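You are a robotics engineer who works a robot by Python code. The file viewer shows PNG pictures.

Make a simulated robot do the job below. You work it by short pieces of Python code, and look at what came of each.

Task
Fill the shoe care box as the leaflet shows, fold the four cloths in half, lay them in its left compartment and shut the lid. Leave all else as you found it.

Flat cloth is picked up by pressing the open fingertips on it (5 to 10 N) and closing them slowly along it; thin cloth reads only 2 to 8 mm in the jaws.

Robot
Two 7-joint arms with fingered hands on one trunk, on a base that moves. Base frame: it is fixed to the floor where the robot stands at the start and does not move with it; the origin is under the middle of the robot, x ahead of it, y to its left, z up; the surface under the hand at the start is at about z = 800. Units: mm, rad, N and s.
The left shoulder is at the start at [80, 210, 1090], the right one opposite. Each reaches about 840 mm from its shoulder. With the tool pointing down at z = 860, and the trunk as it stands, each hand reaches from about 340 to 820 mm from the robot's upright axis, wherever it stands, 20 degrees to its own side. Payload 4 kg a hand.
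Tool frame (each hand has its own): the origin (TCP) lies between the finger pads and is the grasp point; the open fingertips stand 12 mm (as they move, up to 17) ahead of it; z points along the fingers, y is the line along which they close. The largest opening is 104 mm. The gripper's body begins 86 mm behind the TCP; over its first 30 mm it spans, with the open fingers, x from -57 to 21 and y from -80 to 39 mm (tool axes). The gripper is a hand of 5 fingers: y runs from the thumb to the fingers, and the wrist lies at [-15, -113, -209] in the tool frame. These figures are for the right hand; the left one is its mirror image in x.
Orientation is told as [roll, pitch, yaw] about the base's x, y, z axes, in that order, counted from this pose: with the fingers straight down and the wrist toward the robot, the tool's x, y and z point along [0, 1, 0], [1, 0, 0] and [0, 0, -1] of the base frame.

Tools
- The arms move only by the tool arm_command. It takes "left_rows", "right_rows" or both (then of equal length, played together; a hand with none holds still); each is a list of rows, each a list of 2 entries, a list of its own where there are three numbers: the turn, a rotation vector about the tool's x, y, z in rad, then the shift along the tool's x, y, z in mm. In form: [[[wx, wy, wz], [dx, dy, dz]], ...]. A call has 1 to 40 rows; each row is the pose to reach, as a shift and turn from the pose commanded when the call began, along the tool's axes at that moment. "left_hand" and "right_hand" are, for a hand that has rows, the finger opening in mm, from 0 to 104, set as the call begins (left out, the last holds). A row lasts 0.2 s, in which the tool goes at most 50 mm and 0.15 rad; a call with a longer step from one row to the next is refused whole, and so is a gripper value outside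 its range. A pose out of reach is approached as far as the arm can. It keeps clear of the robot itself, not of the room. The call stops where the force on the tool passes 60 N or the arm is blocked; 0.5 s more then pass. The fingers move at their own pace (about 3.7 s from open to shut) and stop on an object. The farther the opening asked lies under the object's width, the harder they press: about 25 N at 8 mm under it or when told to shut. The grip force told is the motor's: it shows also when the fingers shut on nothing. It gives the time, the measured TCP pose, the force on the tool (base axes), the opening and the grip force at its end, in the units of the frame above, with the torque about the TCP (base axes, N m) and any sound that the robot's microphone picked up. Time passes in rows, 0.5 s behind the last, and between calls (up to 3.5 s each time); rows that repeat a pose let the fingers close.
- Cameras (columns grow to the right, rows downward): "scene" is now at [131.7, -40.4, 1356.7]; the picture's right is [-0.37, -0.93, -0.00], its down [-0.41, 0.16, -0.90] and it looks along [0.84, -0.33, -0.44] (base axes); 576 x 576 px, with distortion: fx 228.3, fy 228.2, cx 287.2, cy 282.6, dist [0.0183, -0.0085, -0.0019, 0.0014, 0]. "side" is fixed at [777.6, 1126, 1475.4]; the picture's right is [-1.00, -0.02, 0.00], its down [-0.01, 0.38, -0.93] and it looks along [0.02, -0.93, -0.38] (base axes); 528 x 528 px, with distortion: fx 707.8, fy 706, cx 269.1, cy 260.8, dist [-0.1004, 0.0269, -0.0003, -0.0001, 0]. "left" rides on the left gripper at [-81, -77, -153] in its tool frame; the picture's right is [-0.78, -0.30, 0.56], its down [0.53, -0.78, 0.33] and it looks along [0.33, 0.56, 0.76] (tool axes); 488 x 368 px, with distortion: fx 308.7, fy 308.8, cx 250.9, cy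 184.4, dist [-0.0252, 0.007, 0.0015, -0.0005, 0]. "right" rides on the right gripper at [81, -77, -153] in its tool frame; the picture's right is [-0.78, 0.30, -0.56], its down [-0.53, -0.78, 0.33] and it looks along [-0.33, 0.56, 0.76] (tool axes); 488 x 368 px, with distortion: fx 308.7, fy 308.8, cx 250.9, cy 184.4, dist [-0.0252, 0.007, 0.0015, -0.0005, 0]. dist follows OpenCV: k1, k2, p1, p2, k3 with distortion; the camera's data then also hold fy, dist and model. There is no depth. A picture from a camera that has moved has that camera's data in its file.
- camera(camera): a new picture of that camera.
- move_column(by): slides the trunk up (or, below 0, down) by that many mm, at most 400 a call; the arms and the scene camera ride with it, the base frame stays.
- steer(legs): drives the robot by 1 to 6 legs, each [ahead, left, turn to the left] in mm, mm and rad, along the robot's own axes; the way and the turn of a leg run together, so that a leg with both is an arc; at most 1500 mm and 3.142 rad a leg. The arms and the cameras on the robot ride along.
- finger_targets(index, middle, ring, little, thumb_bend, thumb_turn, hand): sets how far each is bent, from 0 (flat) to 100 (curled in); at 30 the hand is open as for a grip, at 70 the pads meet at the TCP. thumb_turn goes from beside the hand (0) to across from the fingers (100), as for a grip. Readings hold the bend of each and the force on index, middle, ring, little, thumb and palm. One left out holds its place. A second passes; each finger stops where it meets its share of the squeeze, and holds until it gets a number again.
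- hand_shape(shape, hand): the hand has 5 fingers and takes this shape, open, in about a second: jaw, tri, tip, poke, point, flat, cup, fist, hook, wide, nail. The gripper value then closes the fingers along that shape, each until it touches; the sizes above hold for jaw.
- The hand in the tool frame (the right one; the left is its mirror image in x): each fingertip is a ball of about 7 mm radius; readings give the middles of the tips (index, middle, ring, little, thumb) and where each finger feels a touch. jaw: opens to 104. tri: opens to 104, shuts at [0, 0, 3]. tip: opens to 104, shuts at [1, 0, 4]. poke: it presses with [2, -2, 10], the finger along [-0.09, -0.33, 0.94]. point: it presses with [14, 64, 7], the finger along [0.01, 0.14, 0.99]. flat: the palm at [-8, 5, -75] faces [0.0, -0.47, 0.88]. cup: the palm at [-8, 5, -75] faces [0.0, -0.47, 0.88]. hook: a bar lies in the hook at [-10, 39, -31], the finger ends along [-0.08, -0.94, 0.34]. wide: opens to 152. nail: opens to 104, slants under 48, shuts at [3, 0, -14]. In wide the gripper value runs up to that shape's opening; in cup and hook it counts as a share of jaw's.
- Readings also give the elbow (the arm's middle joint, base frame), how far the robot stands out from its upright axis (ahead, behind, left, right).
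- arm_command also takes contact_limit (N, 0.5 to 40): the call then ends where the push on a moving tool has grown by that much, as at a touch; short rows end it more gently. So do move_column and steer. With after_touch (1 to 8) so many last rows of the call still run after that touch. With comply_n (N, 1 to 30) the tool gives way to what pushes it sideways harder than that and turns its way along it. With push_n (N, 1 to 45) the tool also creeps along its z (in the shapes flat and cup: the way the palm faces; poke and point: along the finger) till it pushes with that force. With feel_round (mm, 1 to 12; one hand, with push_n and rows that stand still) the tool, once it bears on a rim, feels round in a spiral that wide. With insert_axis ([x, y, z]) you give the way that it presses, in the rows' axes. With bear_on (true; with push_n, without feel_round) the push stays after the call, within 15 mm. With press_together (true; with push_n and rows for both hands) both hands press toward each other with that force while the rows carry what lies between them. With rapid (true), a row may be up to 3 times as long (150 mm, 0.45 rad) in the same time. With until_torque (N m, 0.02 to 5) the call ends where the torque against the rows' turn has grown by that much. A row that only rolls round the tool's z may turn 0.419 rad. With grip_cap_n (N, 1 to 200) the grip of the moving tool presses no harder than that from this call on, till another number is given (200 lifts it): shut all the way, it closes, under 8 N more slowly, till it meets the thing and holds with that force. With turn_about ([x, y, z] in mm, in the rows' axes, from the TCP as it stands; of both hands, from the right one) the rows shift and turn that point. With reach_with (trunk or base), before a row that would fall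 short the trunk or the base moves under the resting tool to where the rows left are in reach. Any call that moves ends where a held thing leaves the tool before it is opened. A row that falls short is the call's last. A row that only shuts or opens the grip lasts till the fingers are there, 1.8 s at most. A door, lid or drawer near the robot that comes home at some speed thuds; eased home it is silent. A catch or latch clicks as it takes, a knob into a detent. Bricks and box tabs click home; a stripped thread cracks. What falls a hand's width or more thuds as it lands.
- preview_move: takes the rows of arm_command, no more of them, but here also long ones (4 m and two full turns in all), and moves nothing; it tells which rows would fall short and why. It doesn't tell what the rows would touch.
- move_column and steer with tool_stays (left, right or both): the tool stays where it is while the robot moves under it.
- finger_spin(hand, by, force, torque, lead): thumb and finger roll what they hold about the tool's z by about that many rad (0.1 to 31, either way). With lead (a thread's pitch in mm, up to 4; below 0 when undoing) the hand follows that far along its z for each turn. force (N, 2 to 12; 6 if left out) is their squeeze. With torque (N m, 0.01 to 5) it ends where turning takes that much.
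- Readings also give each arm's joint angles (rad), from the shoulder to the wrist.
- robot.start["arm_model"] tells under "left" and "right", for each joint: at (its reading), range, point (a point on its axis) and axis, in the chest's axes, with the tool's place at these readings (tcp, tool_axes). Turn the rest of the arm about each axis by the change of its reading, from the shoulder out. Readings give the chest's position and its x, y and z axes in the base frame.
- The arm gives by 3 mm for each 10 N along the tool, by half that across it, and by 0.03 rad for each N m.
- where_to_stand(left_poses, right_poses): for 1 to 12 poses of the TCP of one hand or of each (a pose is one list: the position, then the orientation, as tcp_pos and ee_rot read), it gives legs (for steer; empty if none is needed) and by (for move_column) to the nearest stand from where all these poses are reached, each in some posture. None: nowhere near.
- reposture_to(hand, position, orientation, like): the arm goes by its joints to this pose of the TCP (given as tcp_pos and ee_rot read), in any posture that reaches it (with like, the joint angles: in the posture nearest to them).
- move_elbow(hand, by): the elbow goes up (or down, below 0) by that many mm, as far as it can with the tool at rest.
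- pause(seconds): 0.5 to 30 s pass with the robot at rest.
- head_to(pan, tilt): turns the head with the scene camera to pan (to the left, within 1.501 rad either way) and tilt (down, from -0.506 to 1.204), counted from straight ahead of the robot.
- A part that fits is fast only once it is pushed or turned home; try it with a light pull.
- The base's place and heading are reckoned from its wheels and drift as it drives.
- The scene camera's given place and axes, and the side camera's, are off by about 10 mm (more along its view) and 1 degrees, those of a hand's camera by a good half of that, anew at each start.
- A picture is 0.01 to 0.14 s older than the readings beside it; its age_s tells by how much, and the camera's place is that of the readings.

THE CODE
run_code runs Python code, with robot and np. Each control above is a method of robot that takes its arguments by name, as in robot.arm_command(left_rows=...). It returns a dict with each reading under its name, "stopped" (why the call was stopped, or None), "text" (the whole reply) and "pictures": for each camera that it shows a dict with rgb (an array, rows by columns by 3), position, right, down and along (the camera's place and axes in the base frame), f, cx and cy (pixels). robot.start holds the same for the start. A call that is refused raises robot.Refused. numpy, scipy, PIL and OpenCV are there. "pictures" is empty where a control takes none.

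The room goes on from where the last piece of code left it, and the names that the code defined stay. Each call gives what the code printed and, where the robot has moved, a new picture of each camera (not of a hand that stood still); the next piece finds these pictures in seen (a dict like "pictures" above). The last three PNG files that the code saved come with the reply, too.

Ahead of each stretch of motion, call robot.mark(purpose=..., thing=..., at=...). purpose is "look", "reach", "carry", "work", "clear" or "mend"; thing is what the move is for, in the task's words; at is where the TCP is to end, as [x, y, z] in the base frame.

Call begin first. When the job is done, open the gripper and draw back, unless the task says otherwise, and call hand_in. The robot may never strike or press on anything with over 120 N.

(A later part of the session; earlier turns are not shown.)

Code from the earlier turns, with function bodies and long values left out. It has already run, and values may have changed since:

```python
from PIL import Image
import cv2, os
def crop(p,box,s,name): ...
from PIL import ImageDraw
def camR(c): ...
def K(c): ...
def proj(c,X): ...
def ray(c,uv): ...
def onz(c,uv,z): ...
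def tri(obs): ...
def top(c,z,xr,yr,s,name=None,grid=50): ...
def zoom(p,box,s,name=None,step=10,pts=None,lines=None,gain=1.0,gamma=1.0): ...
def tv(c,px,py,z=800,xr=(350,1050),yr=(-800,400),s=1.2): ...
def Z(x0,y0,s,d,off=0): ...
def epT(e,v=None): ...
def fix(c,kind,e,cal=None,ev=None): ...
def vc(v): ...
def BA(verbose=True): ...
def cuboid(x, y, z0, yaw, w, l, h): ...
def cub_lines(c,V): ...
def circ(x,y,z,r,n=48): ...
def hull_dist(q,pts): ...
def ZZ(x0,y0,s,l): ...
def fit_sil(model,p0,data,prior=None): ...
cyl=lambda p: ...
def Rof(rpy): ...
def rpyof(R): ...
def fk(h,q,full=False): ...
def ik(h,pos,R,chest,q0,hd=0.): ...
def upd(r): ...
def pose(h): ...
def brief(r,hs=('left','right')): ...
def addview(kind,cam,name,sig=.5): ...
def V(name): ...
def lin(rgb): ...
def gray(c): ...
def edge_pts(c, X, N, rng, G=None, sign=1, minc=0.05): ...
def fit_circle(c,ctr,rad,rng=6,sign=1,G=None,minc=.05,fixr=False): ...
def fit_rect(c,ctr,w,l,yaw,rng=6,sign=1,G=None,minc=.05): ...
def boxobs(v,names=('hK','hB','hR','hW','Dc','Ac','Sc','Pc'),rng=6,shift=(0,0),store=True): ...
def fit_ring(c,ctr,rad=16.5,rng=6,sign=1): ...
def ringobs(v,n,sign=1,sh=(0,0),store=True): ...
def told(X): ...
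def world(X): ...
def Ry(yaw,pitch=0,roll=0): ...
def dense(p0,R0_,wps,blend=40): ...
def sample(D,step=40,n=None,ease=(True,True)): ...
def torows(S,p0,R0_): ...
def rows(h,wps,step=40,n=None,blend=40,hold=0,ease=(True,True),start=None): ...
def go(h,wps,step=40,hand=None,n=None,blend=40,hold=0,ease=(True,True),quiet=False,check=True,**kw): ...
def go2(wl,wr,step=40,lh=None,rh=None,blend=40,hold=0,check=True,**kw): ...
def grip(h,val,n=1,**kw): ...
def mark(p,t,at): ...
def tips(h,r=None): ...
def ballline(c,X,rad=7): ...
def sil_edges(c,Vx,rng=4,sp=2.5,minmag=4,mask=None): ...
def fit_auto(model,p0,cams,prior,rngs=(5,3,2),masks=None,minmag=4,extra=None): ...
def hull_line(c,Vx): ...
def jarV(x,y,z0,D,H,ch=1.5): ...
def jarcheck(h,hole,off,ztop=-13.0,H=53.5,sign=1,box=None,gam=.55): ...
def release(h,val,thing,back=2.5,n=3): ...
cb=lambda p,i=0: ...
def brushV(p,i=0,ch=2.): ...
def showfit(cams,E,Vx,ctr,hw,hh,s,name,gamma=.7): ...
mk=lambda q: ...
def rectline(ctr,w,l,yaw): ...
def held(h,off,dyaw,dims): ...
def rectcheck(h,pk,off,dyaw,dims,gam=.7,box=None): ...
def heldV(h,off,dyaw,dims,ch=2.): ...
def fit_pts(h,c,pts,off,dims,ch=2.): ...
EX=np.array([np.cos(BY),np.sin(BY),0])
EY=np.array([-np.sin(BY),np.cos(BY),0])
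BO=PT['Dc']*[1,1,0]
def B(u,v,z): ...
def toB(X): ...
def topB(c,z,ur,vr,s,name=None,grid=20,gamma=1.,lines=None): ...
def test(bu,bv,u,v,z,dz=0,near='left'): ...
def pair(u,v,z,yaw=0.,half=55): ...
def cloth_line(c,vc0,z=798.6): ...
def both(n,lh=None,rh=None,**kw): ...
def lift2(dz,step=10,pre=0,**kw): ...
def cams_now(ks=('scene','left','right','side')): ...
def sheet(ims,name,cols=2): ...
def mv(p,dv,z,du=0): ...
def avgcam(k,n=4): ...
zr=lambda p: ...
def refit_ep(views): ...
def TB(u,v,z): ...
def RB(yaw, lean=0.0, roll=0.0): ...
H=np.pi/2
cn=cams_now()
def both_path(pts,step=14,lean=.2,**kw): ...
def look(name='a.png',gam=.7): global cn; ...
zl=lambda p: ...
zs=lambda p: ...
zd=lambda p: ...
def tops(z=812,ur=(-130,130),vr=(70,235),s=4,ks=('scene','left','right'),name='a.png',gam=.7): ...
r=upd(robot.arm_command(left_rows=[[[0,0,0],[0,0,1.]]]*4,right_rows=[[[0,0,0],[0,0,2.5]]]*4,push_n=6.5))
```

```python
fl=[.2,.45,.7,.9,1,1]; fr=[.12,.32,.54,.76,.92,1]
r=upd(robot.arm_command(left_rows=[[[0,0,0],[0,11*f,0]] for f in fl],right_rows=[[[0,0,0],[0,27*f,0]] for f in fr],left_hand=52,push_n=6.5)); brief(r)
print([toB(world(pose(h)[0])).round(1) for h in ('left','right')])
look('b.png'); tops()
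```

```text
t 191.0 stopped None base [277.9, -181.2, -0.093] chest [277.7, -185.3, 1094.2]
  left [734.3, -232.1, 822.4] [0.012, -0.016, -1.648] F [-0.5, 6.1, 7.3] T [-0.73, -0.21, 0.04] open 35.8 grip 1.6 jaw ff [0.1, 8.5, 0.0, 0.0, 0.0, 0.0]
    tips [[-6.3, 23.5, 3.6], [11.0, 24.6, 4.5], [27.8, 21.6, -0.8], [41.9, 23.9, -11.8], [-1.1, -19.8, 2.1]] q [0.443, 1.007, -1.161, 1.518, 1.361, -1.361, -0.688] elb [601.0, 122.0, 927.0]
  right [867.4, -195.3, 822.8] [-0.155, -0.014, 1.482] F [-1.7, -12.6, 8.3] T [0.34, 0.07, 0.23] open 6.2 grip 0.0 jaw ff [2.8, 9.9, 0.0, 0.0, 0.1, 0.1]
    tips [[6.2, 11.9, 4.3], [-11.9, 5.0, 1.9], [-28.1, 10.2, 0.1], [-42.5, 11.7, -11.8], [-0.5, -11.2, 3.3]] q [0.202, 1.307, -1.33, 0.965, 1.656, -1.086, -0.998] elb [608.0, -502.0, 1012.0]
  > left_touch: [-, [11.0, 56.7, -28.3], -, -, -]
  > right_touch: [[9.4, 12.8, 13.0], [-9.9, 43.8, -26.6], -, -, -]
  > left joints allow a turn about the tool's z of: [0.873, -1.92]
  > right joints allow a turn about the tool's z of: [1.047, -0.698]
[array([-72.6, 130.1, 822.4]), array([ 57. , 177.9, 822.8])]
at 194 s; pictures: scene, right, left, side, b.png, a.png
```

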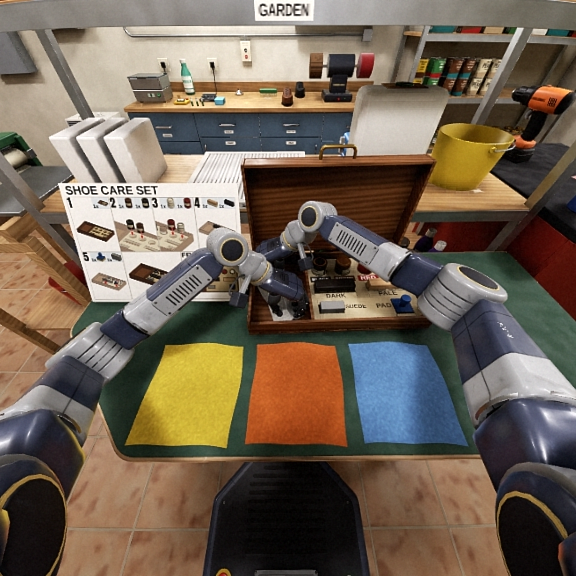

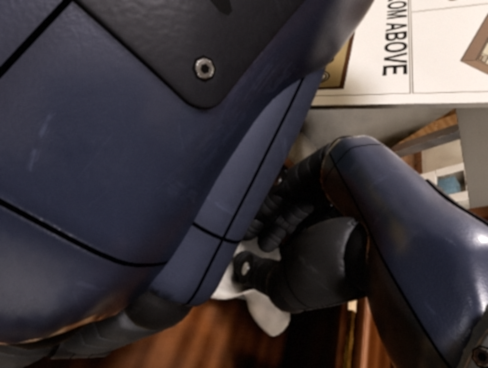

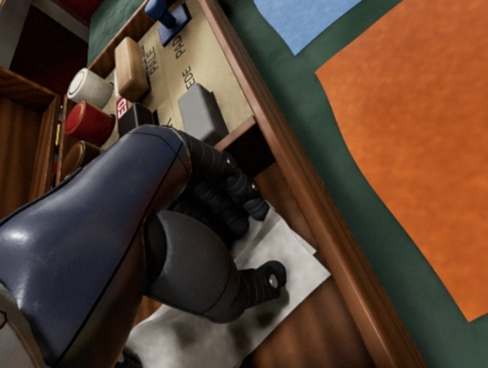

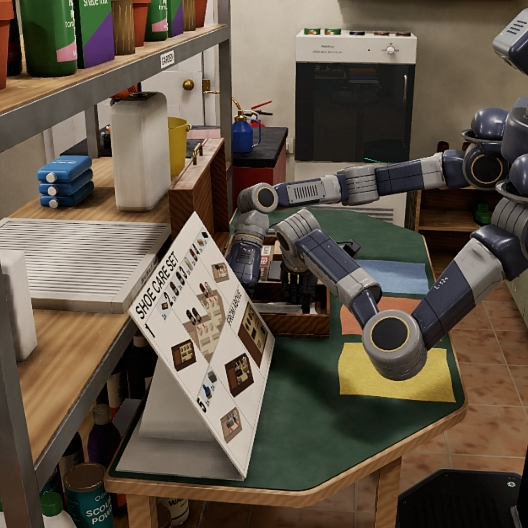

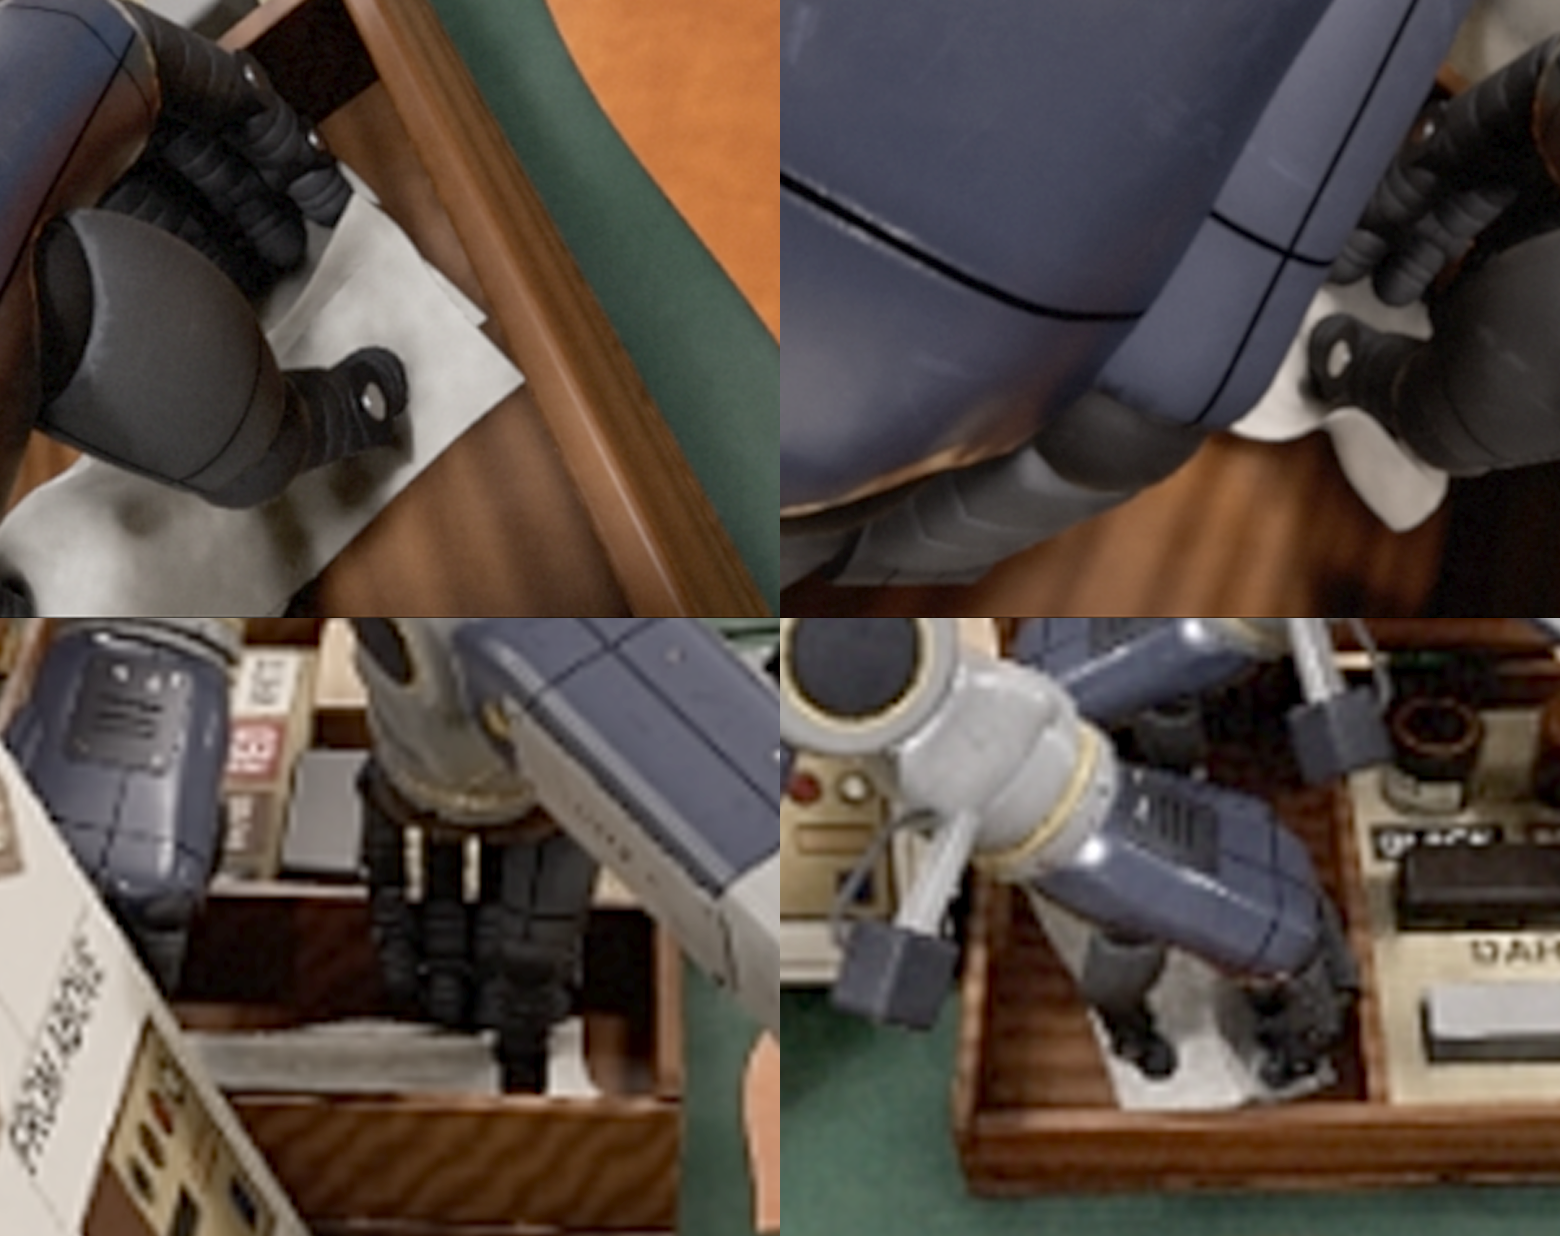

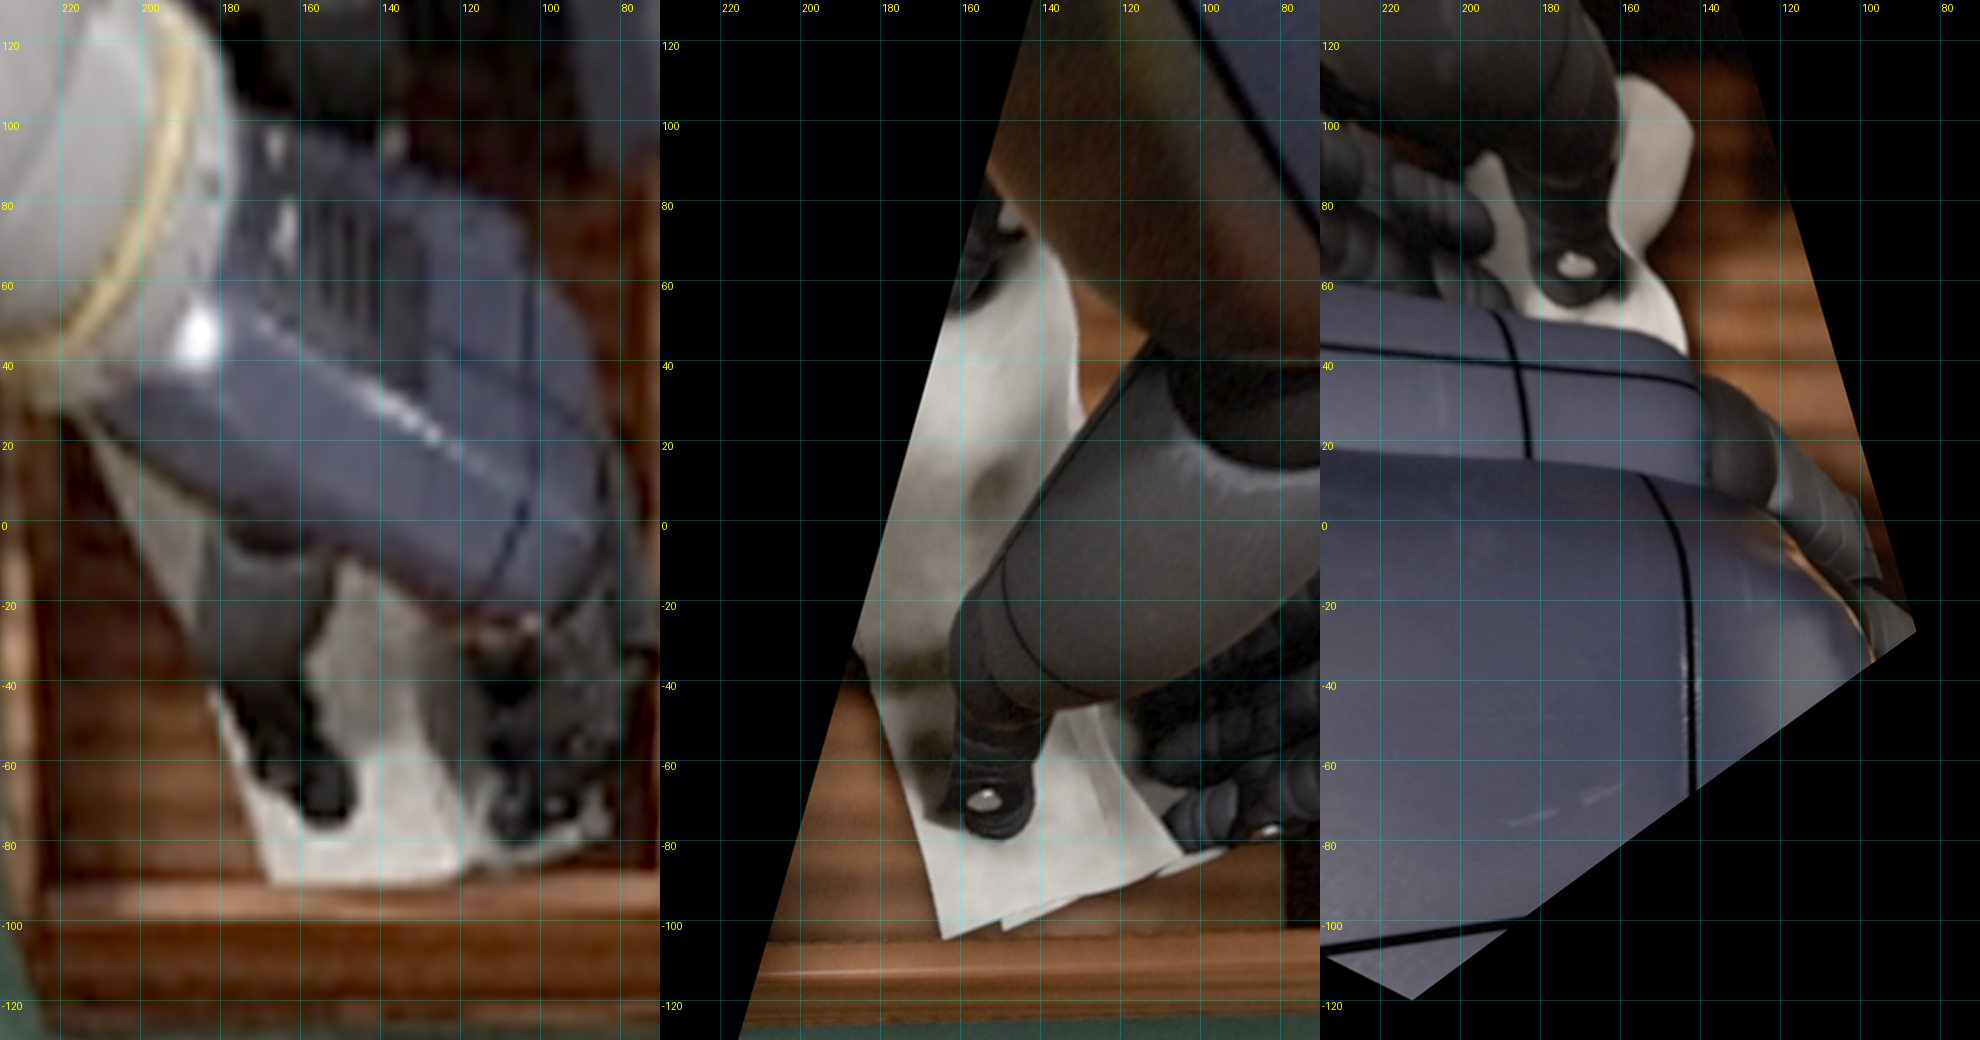

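```python
mark('mend','white cloth',TB(55,150,823))
fr=[.12,.32,.54,.76,.92,1]
r=upd(robot.arm_command(left_rows=[[[0,0,0],[0,-21*f,0]] for f in fr],right_rows=[[[0,0,0],[0,-32*f,0]] for f in fr],left_hand=31,push_n=6)); brief(r)
print([toB(world(pose(h)[0])).round(1) for h in ('left','right')])
look('b.png'); tops()
```

```text
t 197.0 stopped stopped in row 6 (left hand): the held thing left the tool; the commanded pose is now the measured one base [277.9, -181.1, -0.093] chest [279.1, -184.2, 1094.2]
  left [734.8, -212.6, 822.3] [0.005, -0.009, -1.651] F [-1.5, -0.2, 3.7] T [-0.01, -0.23, -0.12] open 31.2 grip 0.2 jaw ff [0.1, 0.1, 0.1, 0.0, 0.0, 0.1]
    tips [[-6.3, 22.8, 4.1], [11.2, 23.1, 4.0], [27.4, 22.7, -0.4], [42.2, 25.4, -11.9], [-0.6, -23.8, 2.9]] q [0.49, 0.998, -1.157, 1.538, 1.375, -1.396, -0.714] elb [595.0, 132.0, 925.0]
  right [863.7, -220.6, 822.8] [-0.152, -0.007, 1.487] F [-0.2, -0.9, 1.8] T [0.08, 0.02, 0.05] open 7.6 grip 0.1 jaw ff [0.0, 0.1, 0.1, 0.0, 0.0, 0.1]
    tips [[6.3, 9.8, 3.0], [-10.7, 10.8, 4.1], [-28.5, 10.2, -0.5], [-42.5, 11.7, -11.8], [-0.5, -11.2, 3.3]] q [0.272, 1.295, -1.318, 1.014, 1.649, -1.122, -1.023] elb [599.0, -520.0, 1008.0]
  > left joints allow a turn about the tool's z of: [1.396, -1.92]
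  > right joints allow a turn about the tool's z of: [1.571, -0.873]
  > stopped in row 6 (left hand): the held thing left the tool; the commanded pose is now the measured one
[array([-73.7, 149.5, 822.3]), array([ 55.4, 152.4, 822.8])]
at 197 s; pictures: scene, right, left, side, b.png, a.png
```

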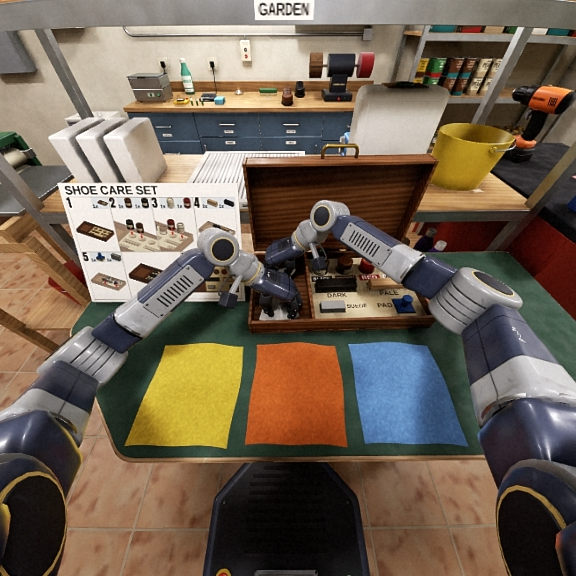

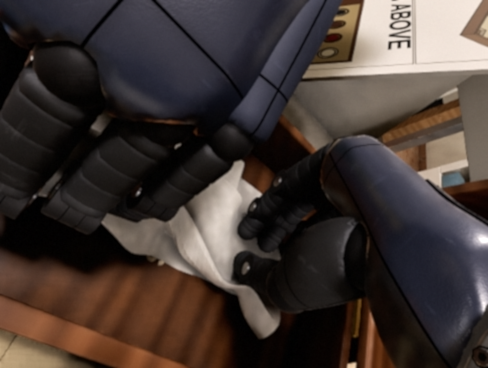

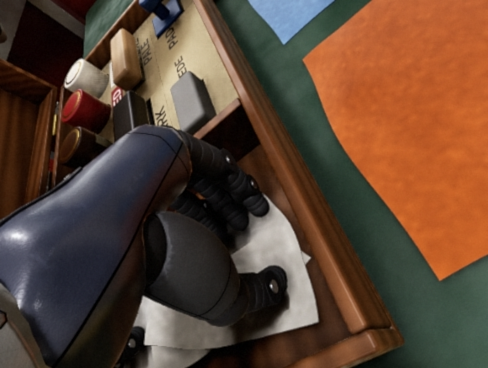

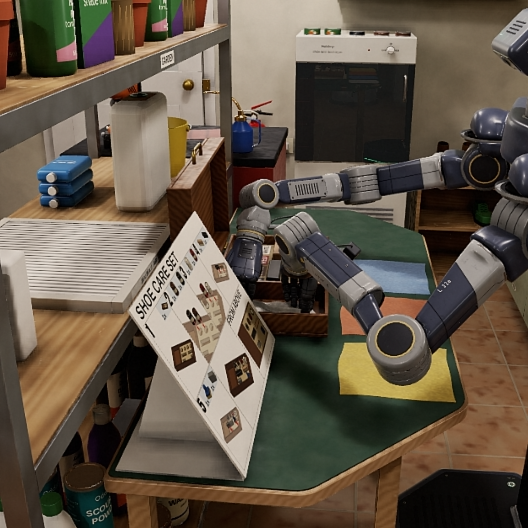

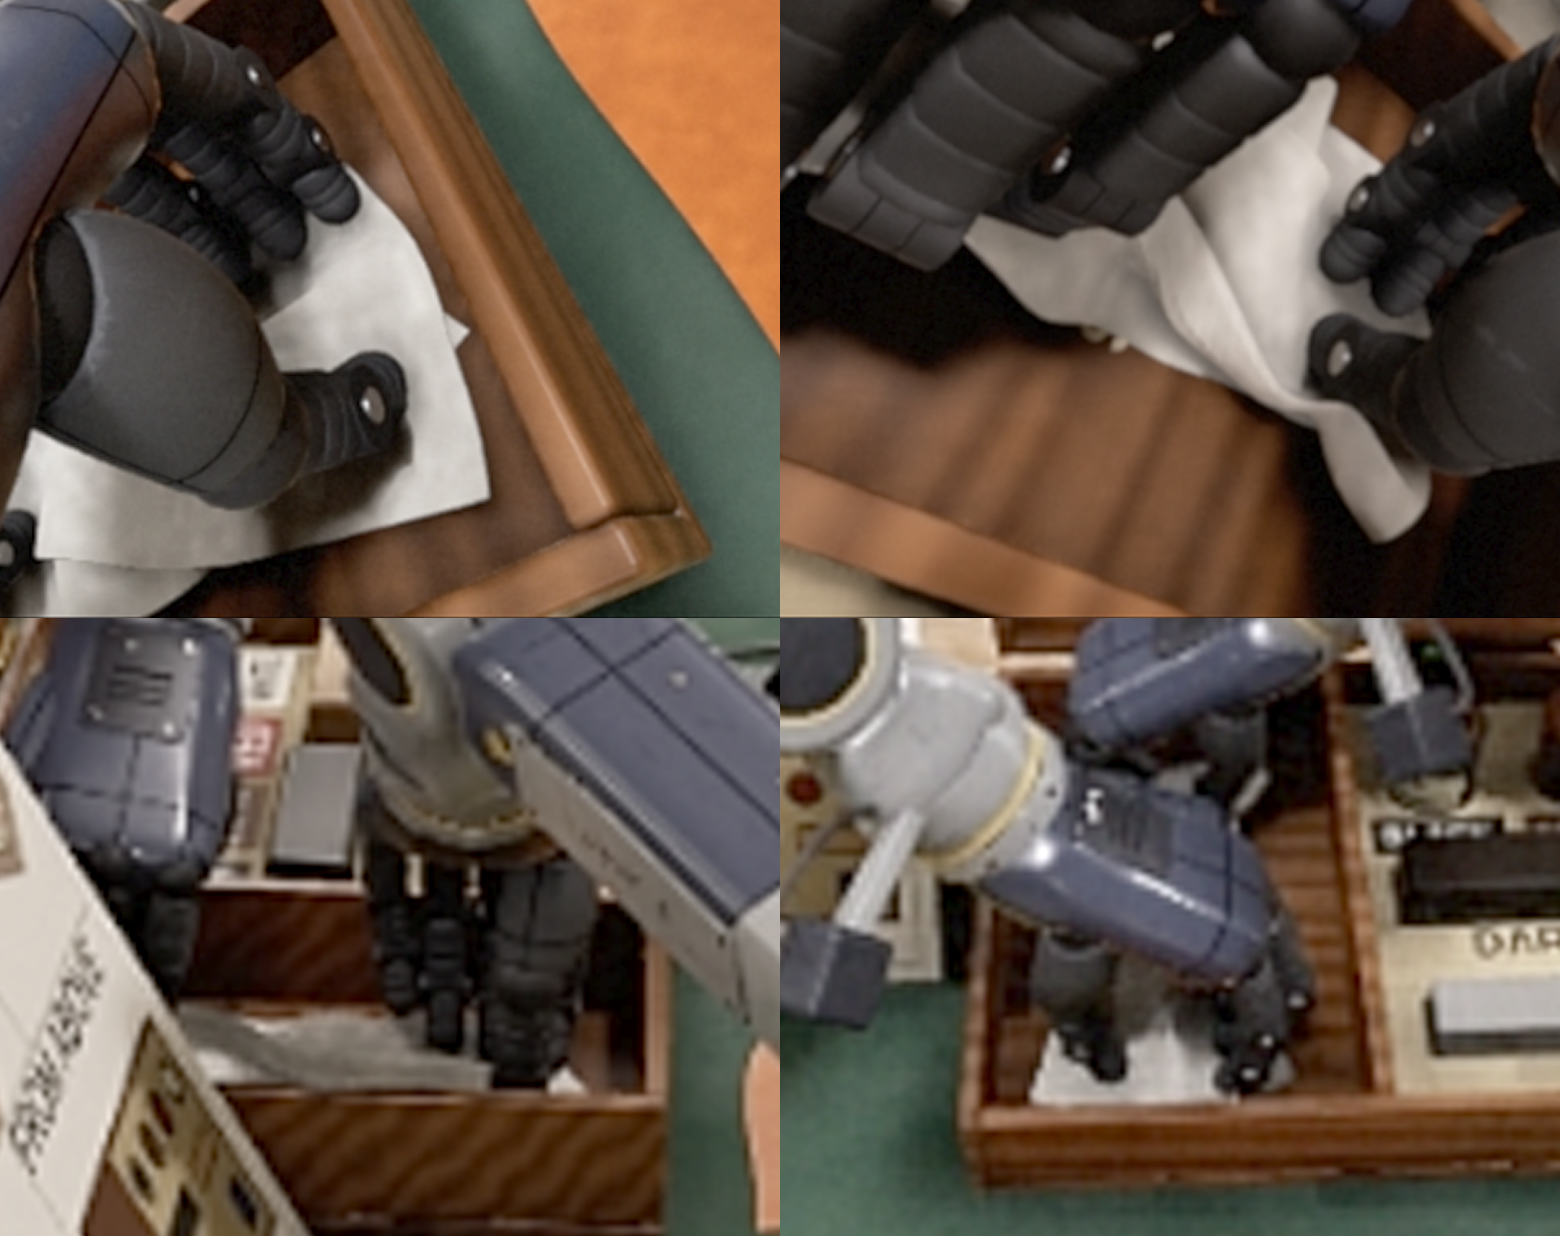

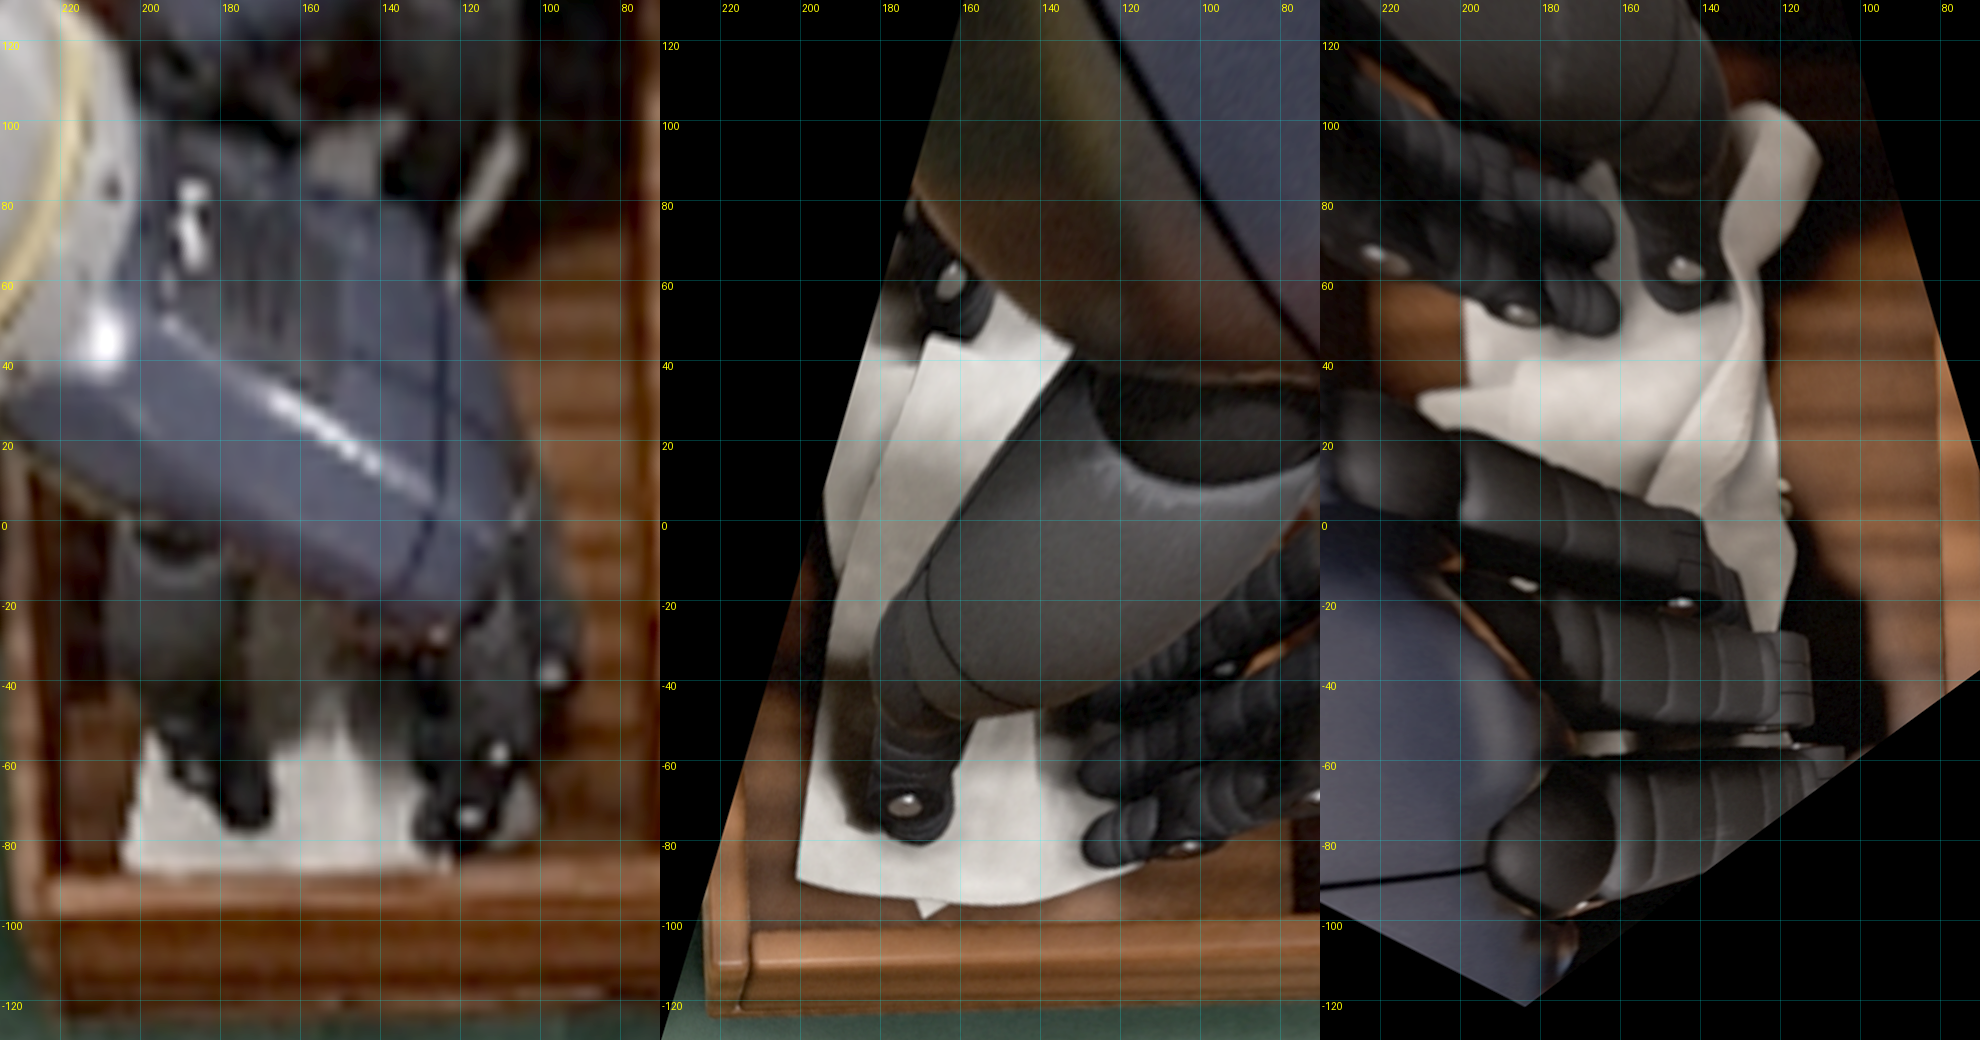

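```python
mark('mend','white cloth',TB(50,130,875))
go2([(TB(-74,149.5,845),RB(-H),12),(TB(-110,165,915),RB(-H))],[(TB(55,152,845),RB(H,.15),12),(TB(50,130,880),RB(H,.15))],step=22,rh=32)
look('b.png'); tops()
```

```text
rows 7
t 199.6 stopped None base [277.9, -181.1, -0.093] chest [279.3, -184.3, 1094.7]
  left [700.0, -194.4, 913.7] [0.003, 0.003, -1.651] F [-1.8, -0.7, -0.2] T [0.06, -0.31, -0.05] open 29.2 grip 0.0 jaw ff [0.1, 0.1, 0.0, 0.0, 0.0, 0.0]
    tips [[-6.3, 22.8, 4.1], [10.9, 22.1, 3.8], [27.4, 22.7, -0.4], [42.2, 25.4, -11.9], [-0.3, -22.7, 3.3]] q [0.515, 1.147, -1.035, 1.717, 1.501, -1.562, -0.504] elb [612.0, 145.0, 962.0]
  right [856.2, -240.8, 879.5] [-0.154, 0.004, 1.487] F [-0.2, -0.1, 2.5] T [-0.19, 0.07, 0.05] open 31.6 grip 0.1 jaw ff [0.1, 0.1, 0.0, 0.0, 0.0, 0.1]
    tips [[6.5, 23.4, 4.0], [-10.7, 22.6, 3.4], [-27.5, 24.6, -0.6], [-42.8, 25.5, -12.0], [0.2, -23.5, 2.7]] q [0.332, 1.379, -1.262, 1.094, 1.667, -1.23, -0.958] elb [597.0, -537.0, 1031.0]
  > left joints allow a turn about the tool's z of: [2.443, -3.316]
  > right joints allow a turn about the tool's z of: [1.571, -1.047]
at 200 s; pictures: scene, right, left, side, b.png, a.png
```

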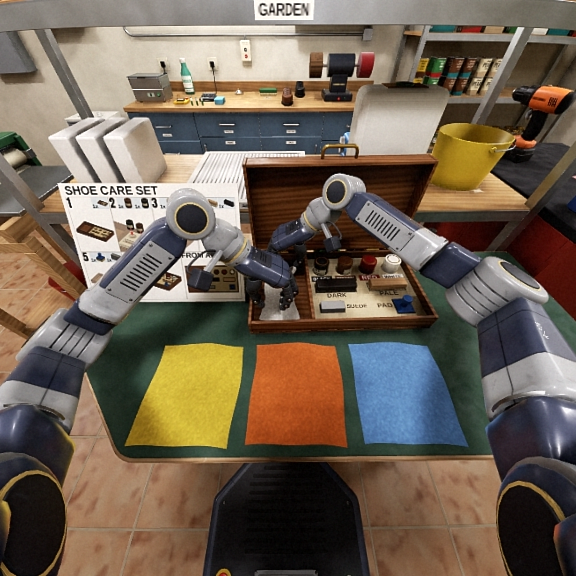

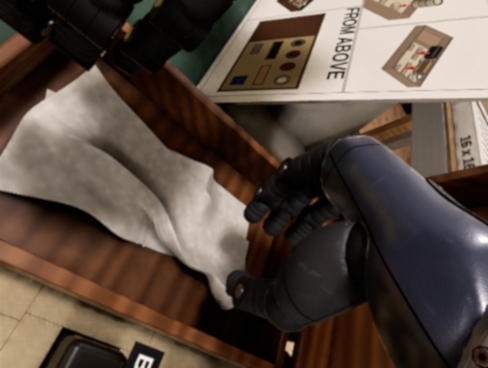

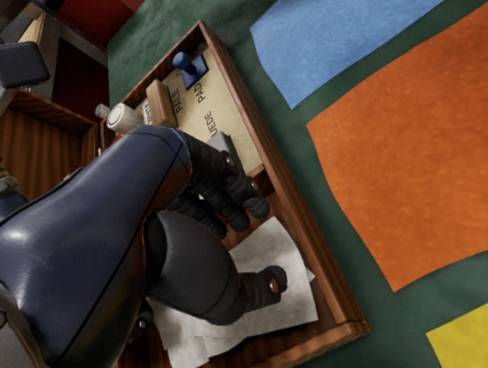

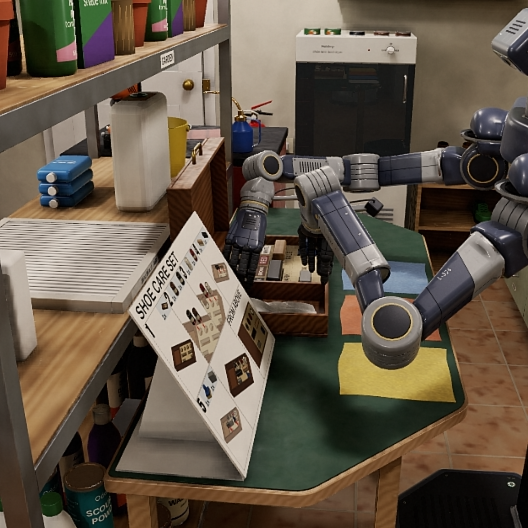

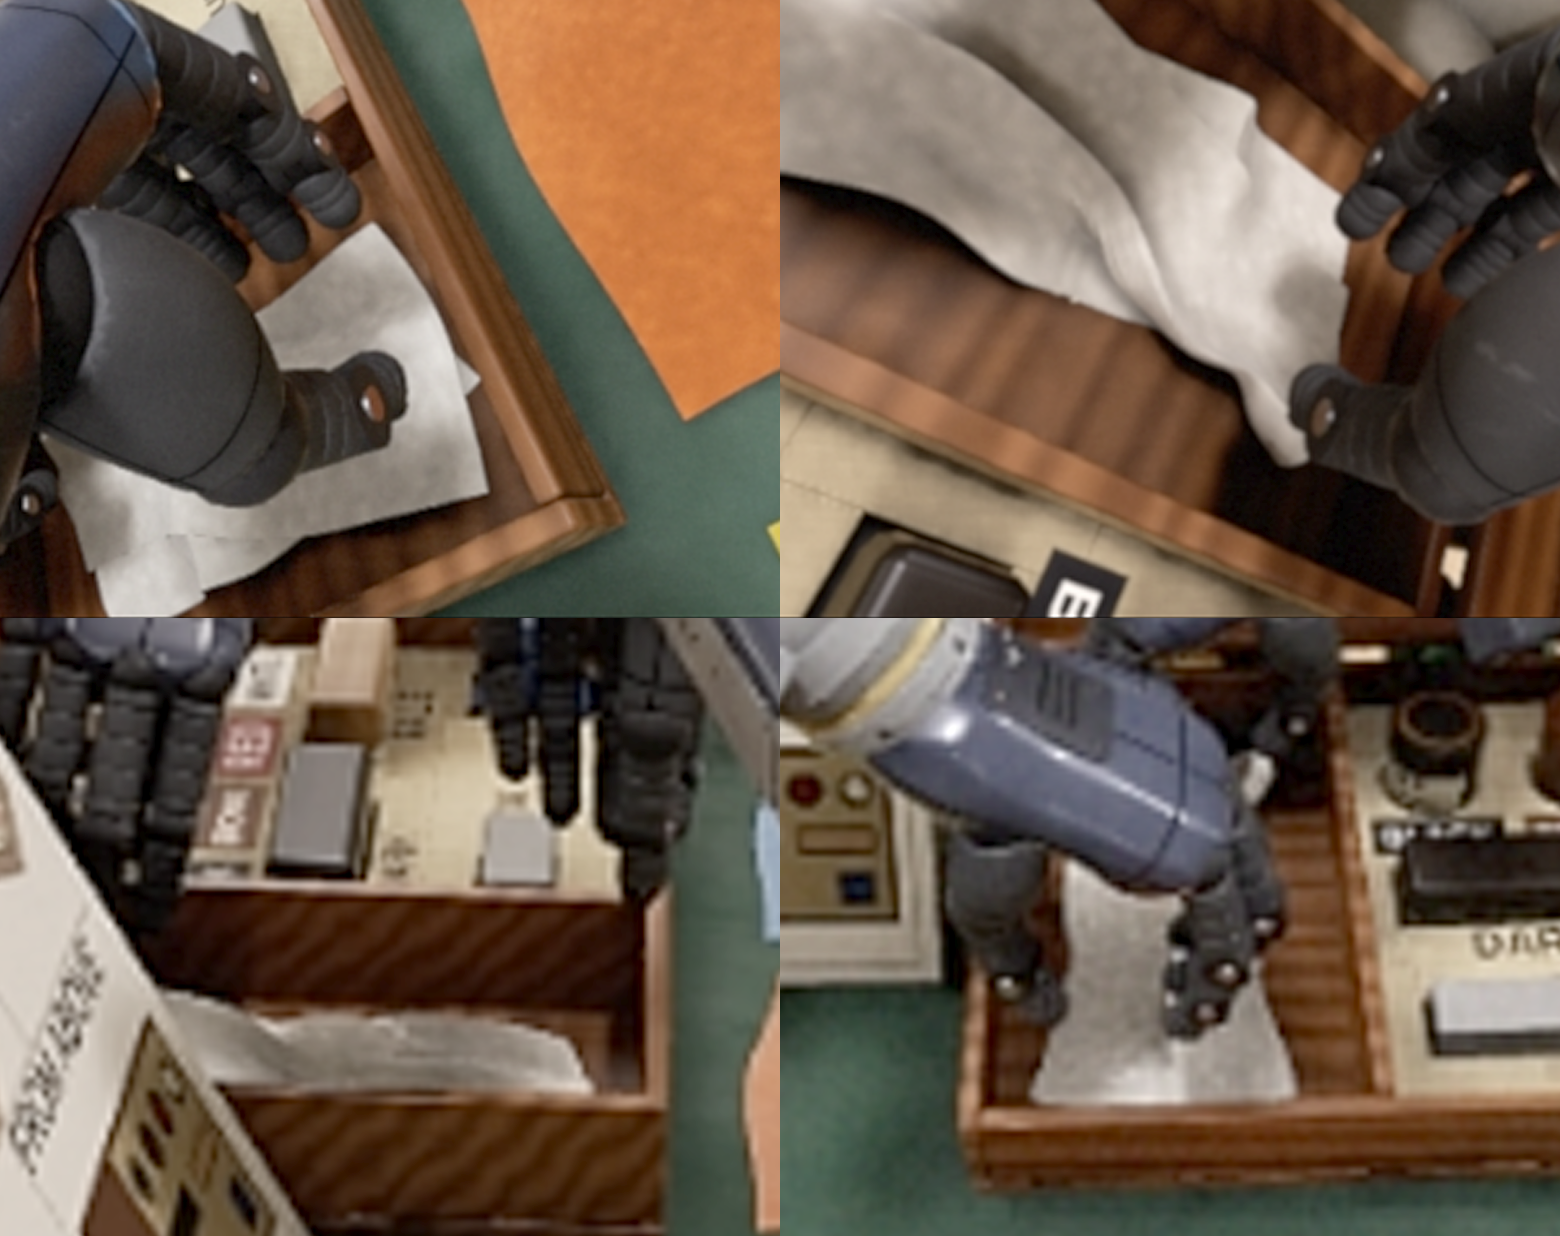

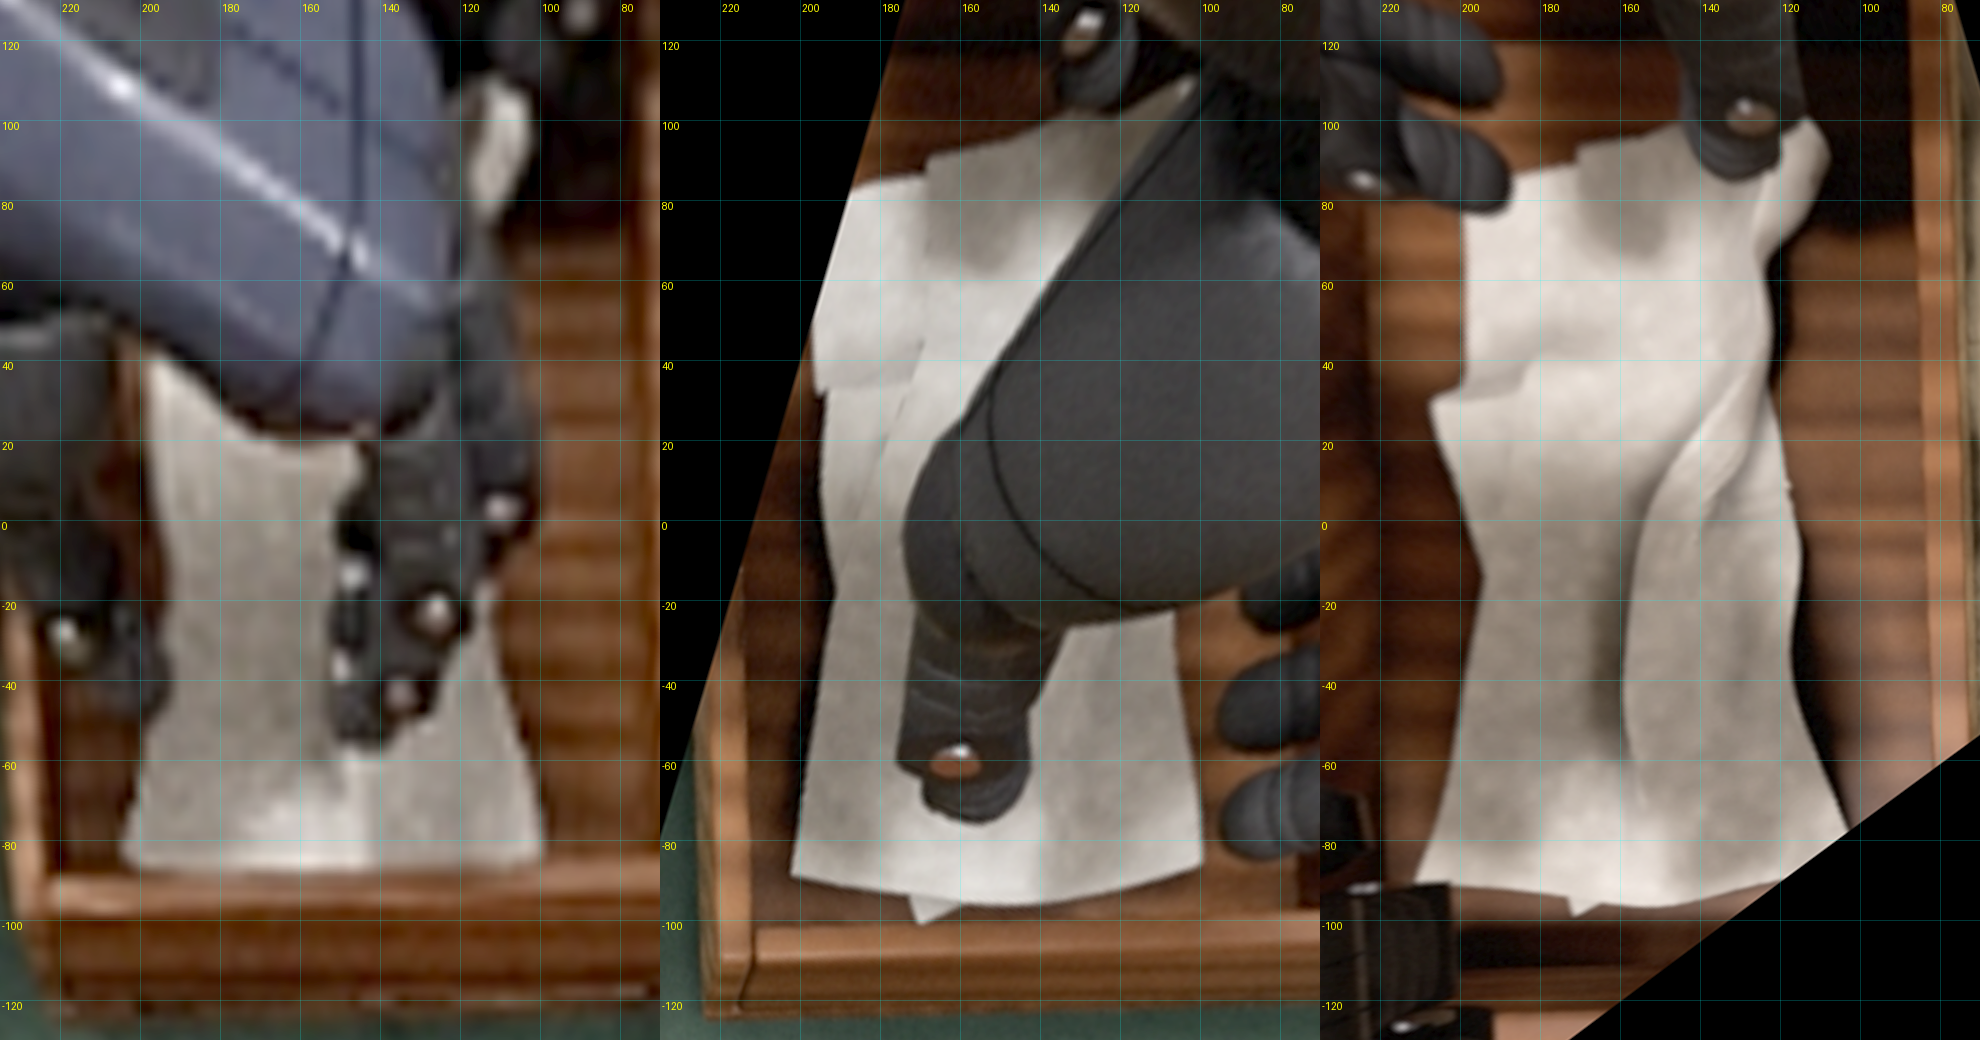

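```python
def frontB(c,u,vr,zr,s,grid=10,gamma=.6):
    zs=np.arange(zr[1],zr[0],-1/s); vs=np.arange(vr[1],vr[0],-1/s); Z,Vv=np.meshgrid(zs,vs,indexing='ij')
    uv=proj(c,BO+u*EX+Vv[...,None]*EY+Z[...,None]*np.array([0,0,1.])).astype(np.float32)
    im=cv2.remap(np.ascontiguousarray(c['rgb']),uv[...,0],uv[...,1],cv2.INTER_CUBIC)
    im=Image.fromarray((255*(im/255.)**gamma).astype(np.uint8)); d=ImageDraw.Draw(im,'RGBA')
    for x in range(int(np.ceil(zr[0]/grid))*grid,int(zr[1])+1,grid):
        q=(zr[1]-x)*s; d.line([(0,q),(im.width,q)],fill=(0,255,255,55)); d.text((2,q),str(x),fill=(255,255,0,255))
    for y in range(int(np.ceil(vr[0]/grid))*grid,int(vr[1])+1,grid):
        q=(vr[1]-y)*s; d.line([(q,0),(q,im.height)],fill=(0,255,255,55)); d.text((q+2,2),str(y),fill=(255,255,0,255))
    return im
print(BO,[toB(world(pose(h)[0])).round(1) for h in ('left','right')])
a=frontB(cn['scene'],-110,(90,250),(890,1010),5); b=frontB(cn['left'],-110,(90,250),(890,1010),5)
im=Image.new('RGB',(a.width*2,a.height)); im.paste(a,(0,0)); im.paste(b,(a.width,0)); im.save('a.png')
topB(cn['scene'],847,(-160,160),(-260,260),3.5,'b.png',gamma=.7)
tops(847,(-140,150),(40,260),3.2,('left','right','side'),'c.png')
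```

```text
[ 795.8 -366.1    0. ] [array([-109.9,  164.7,  913.7]), array([ 49.6, 131.6, 879.5])]
at 200 s; pictures: a.png, b.png
```

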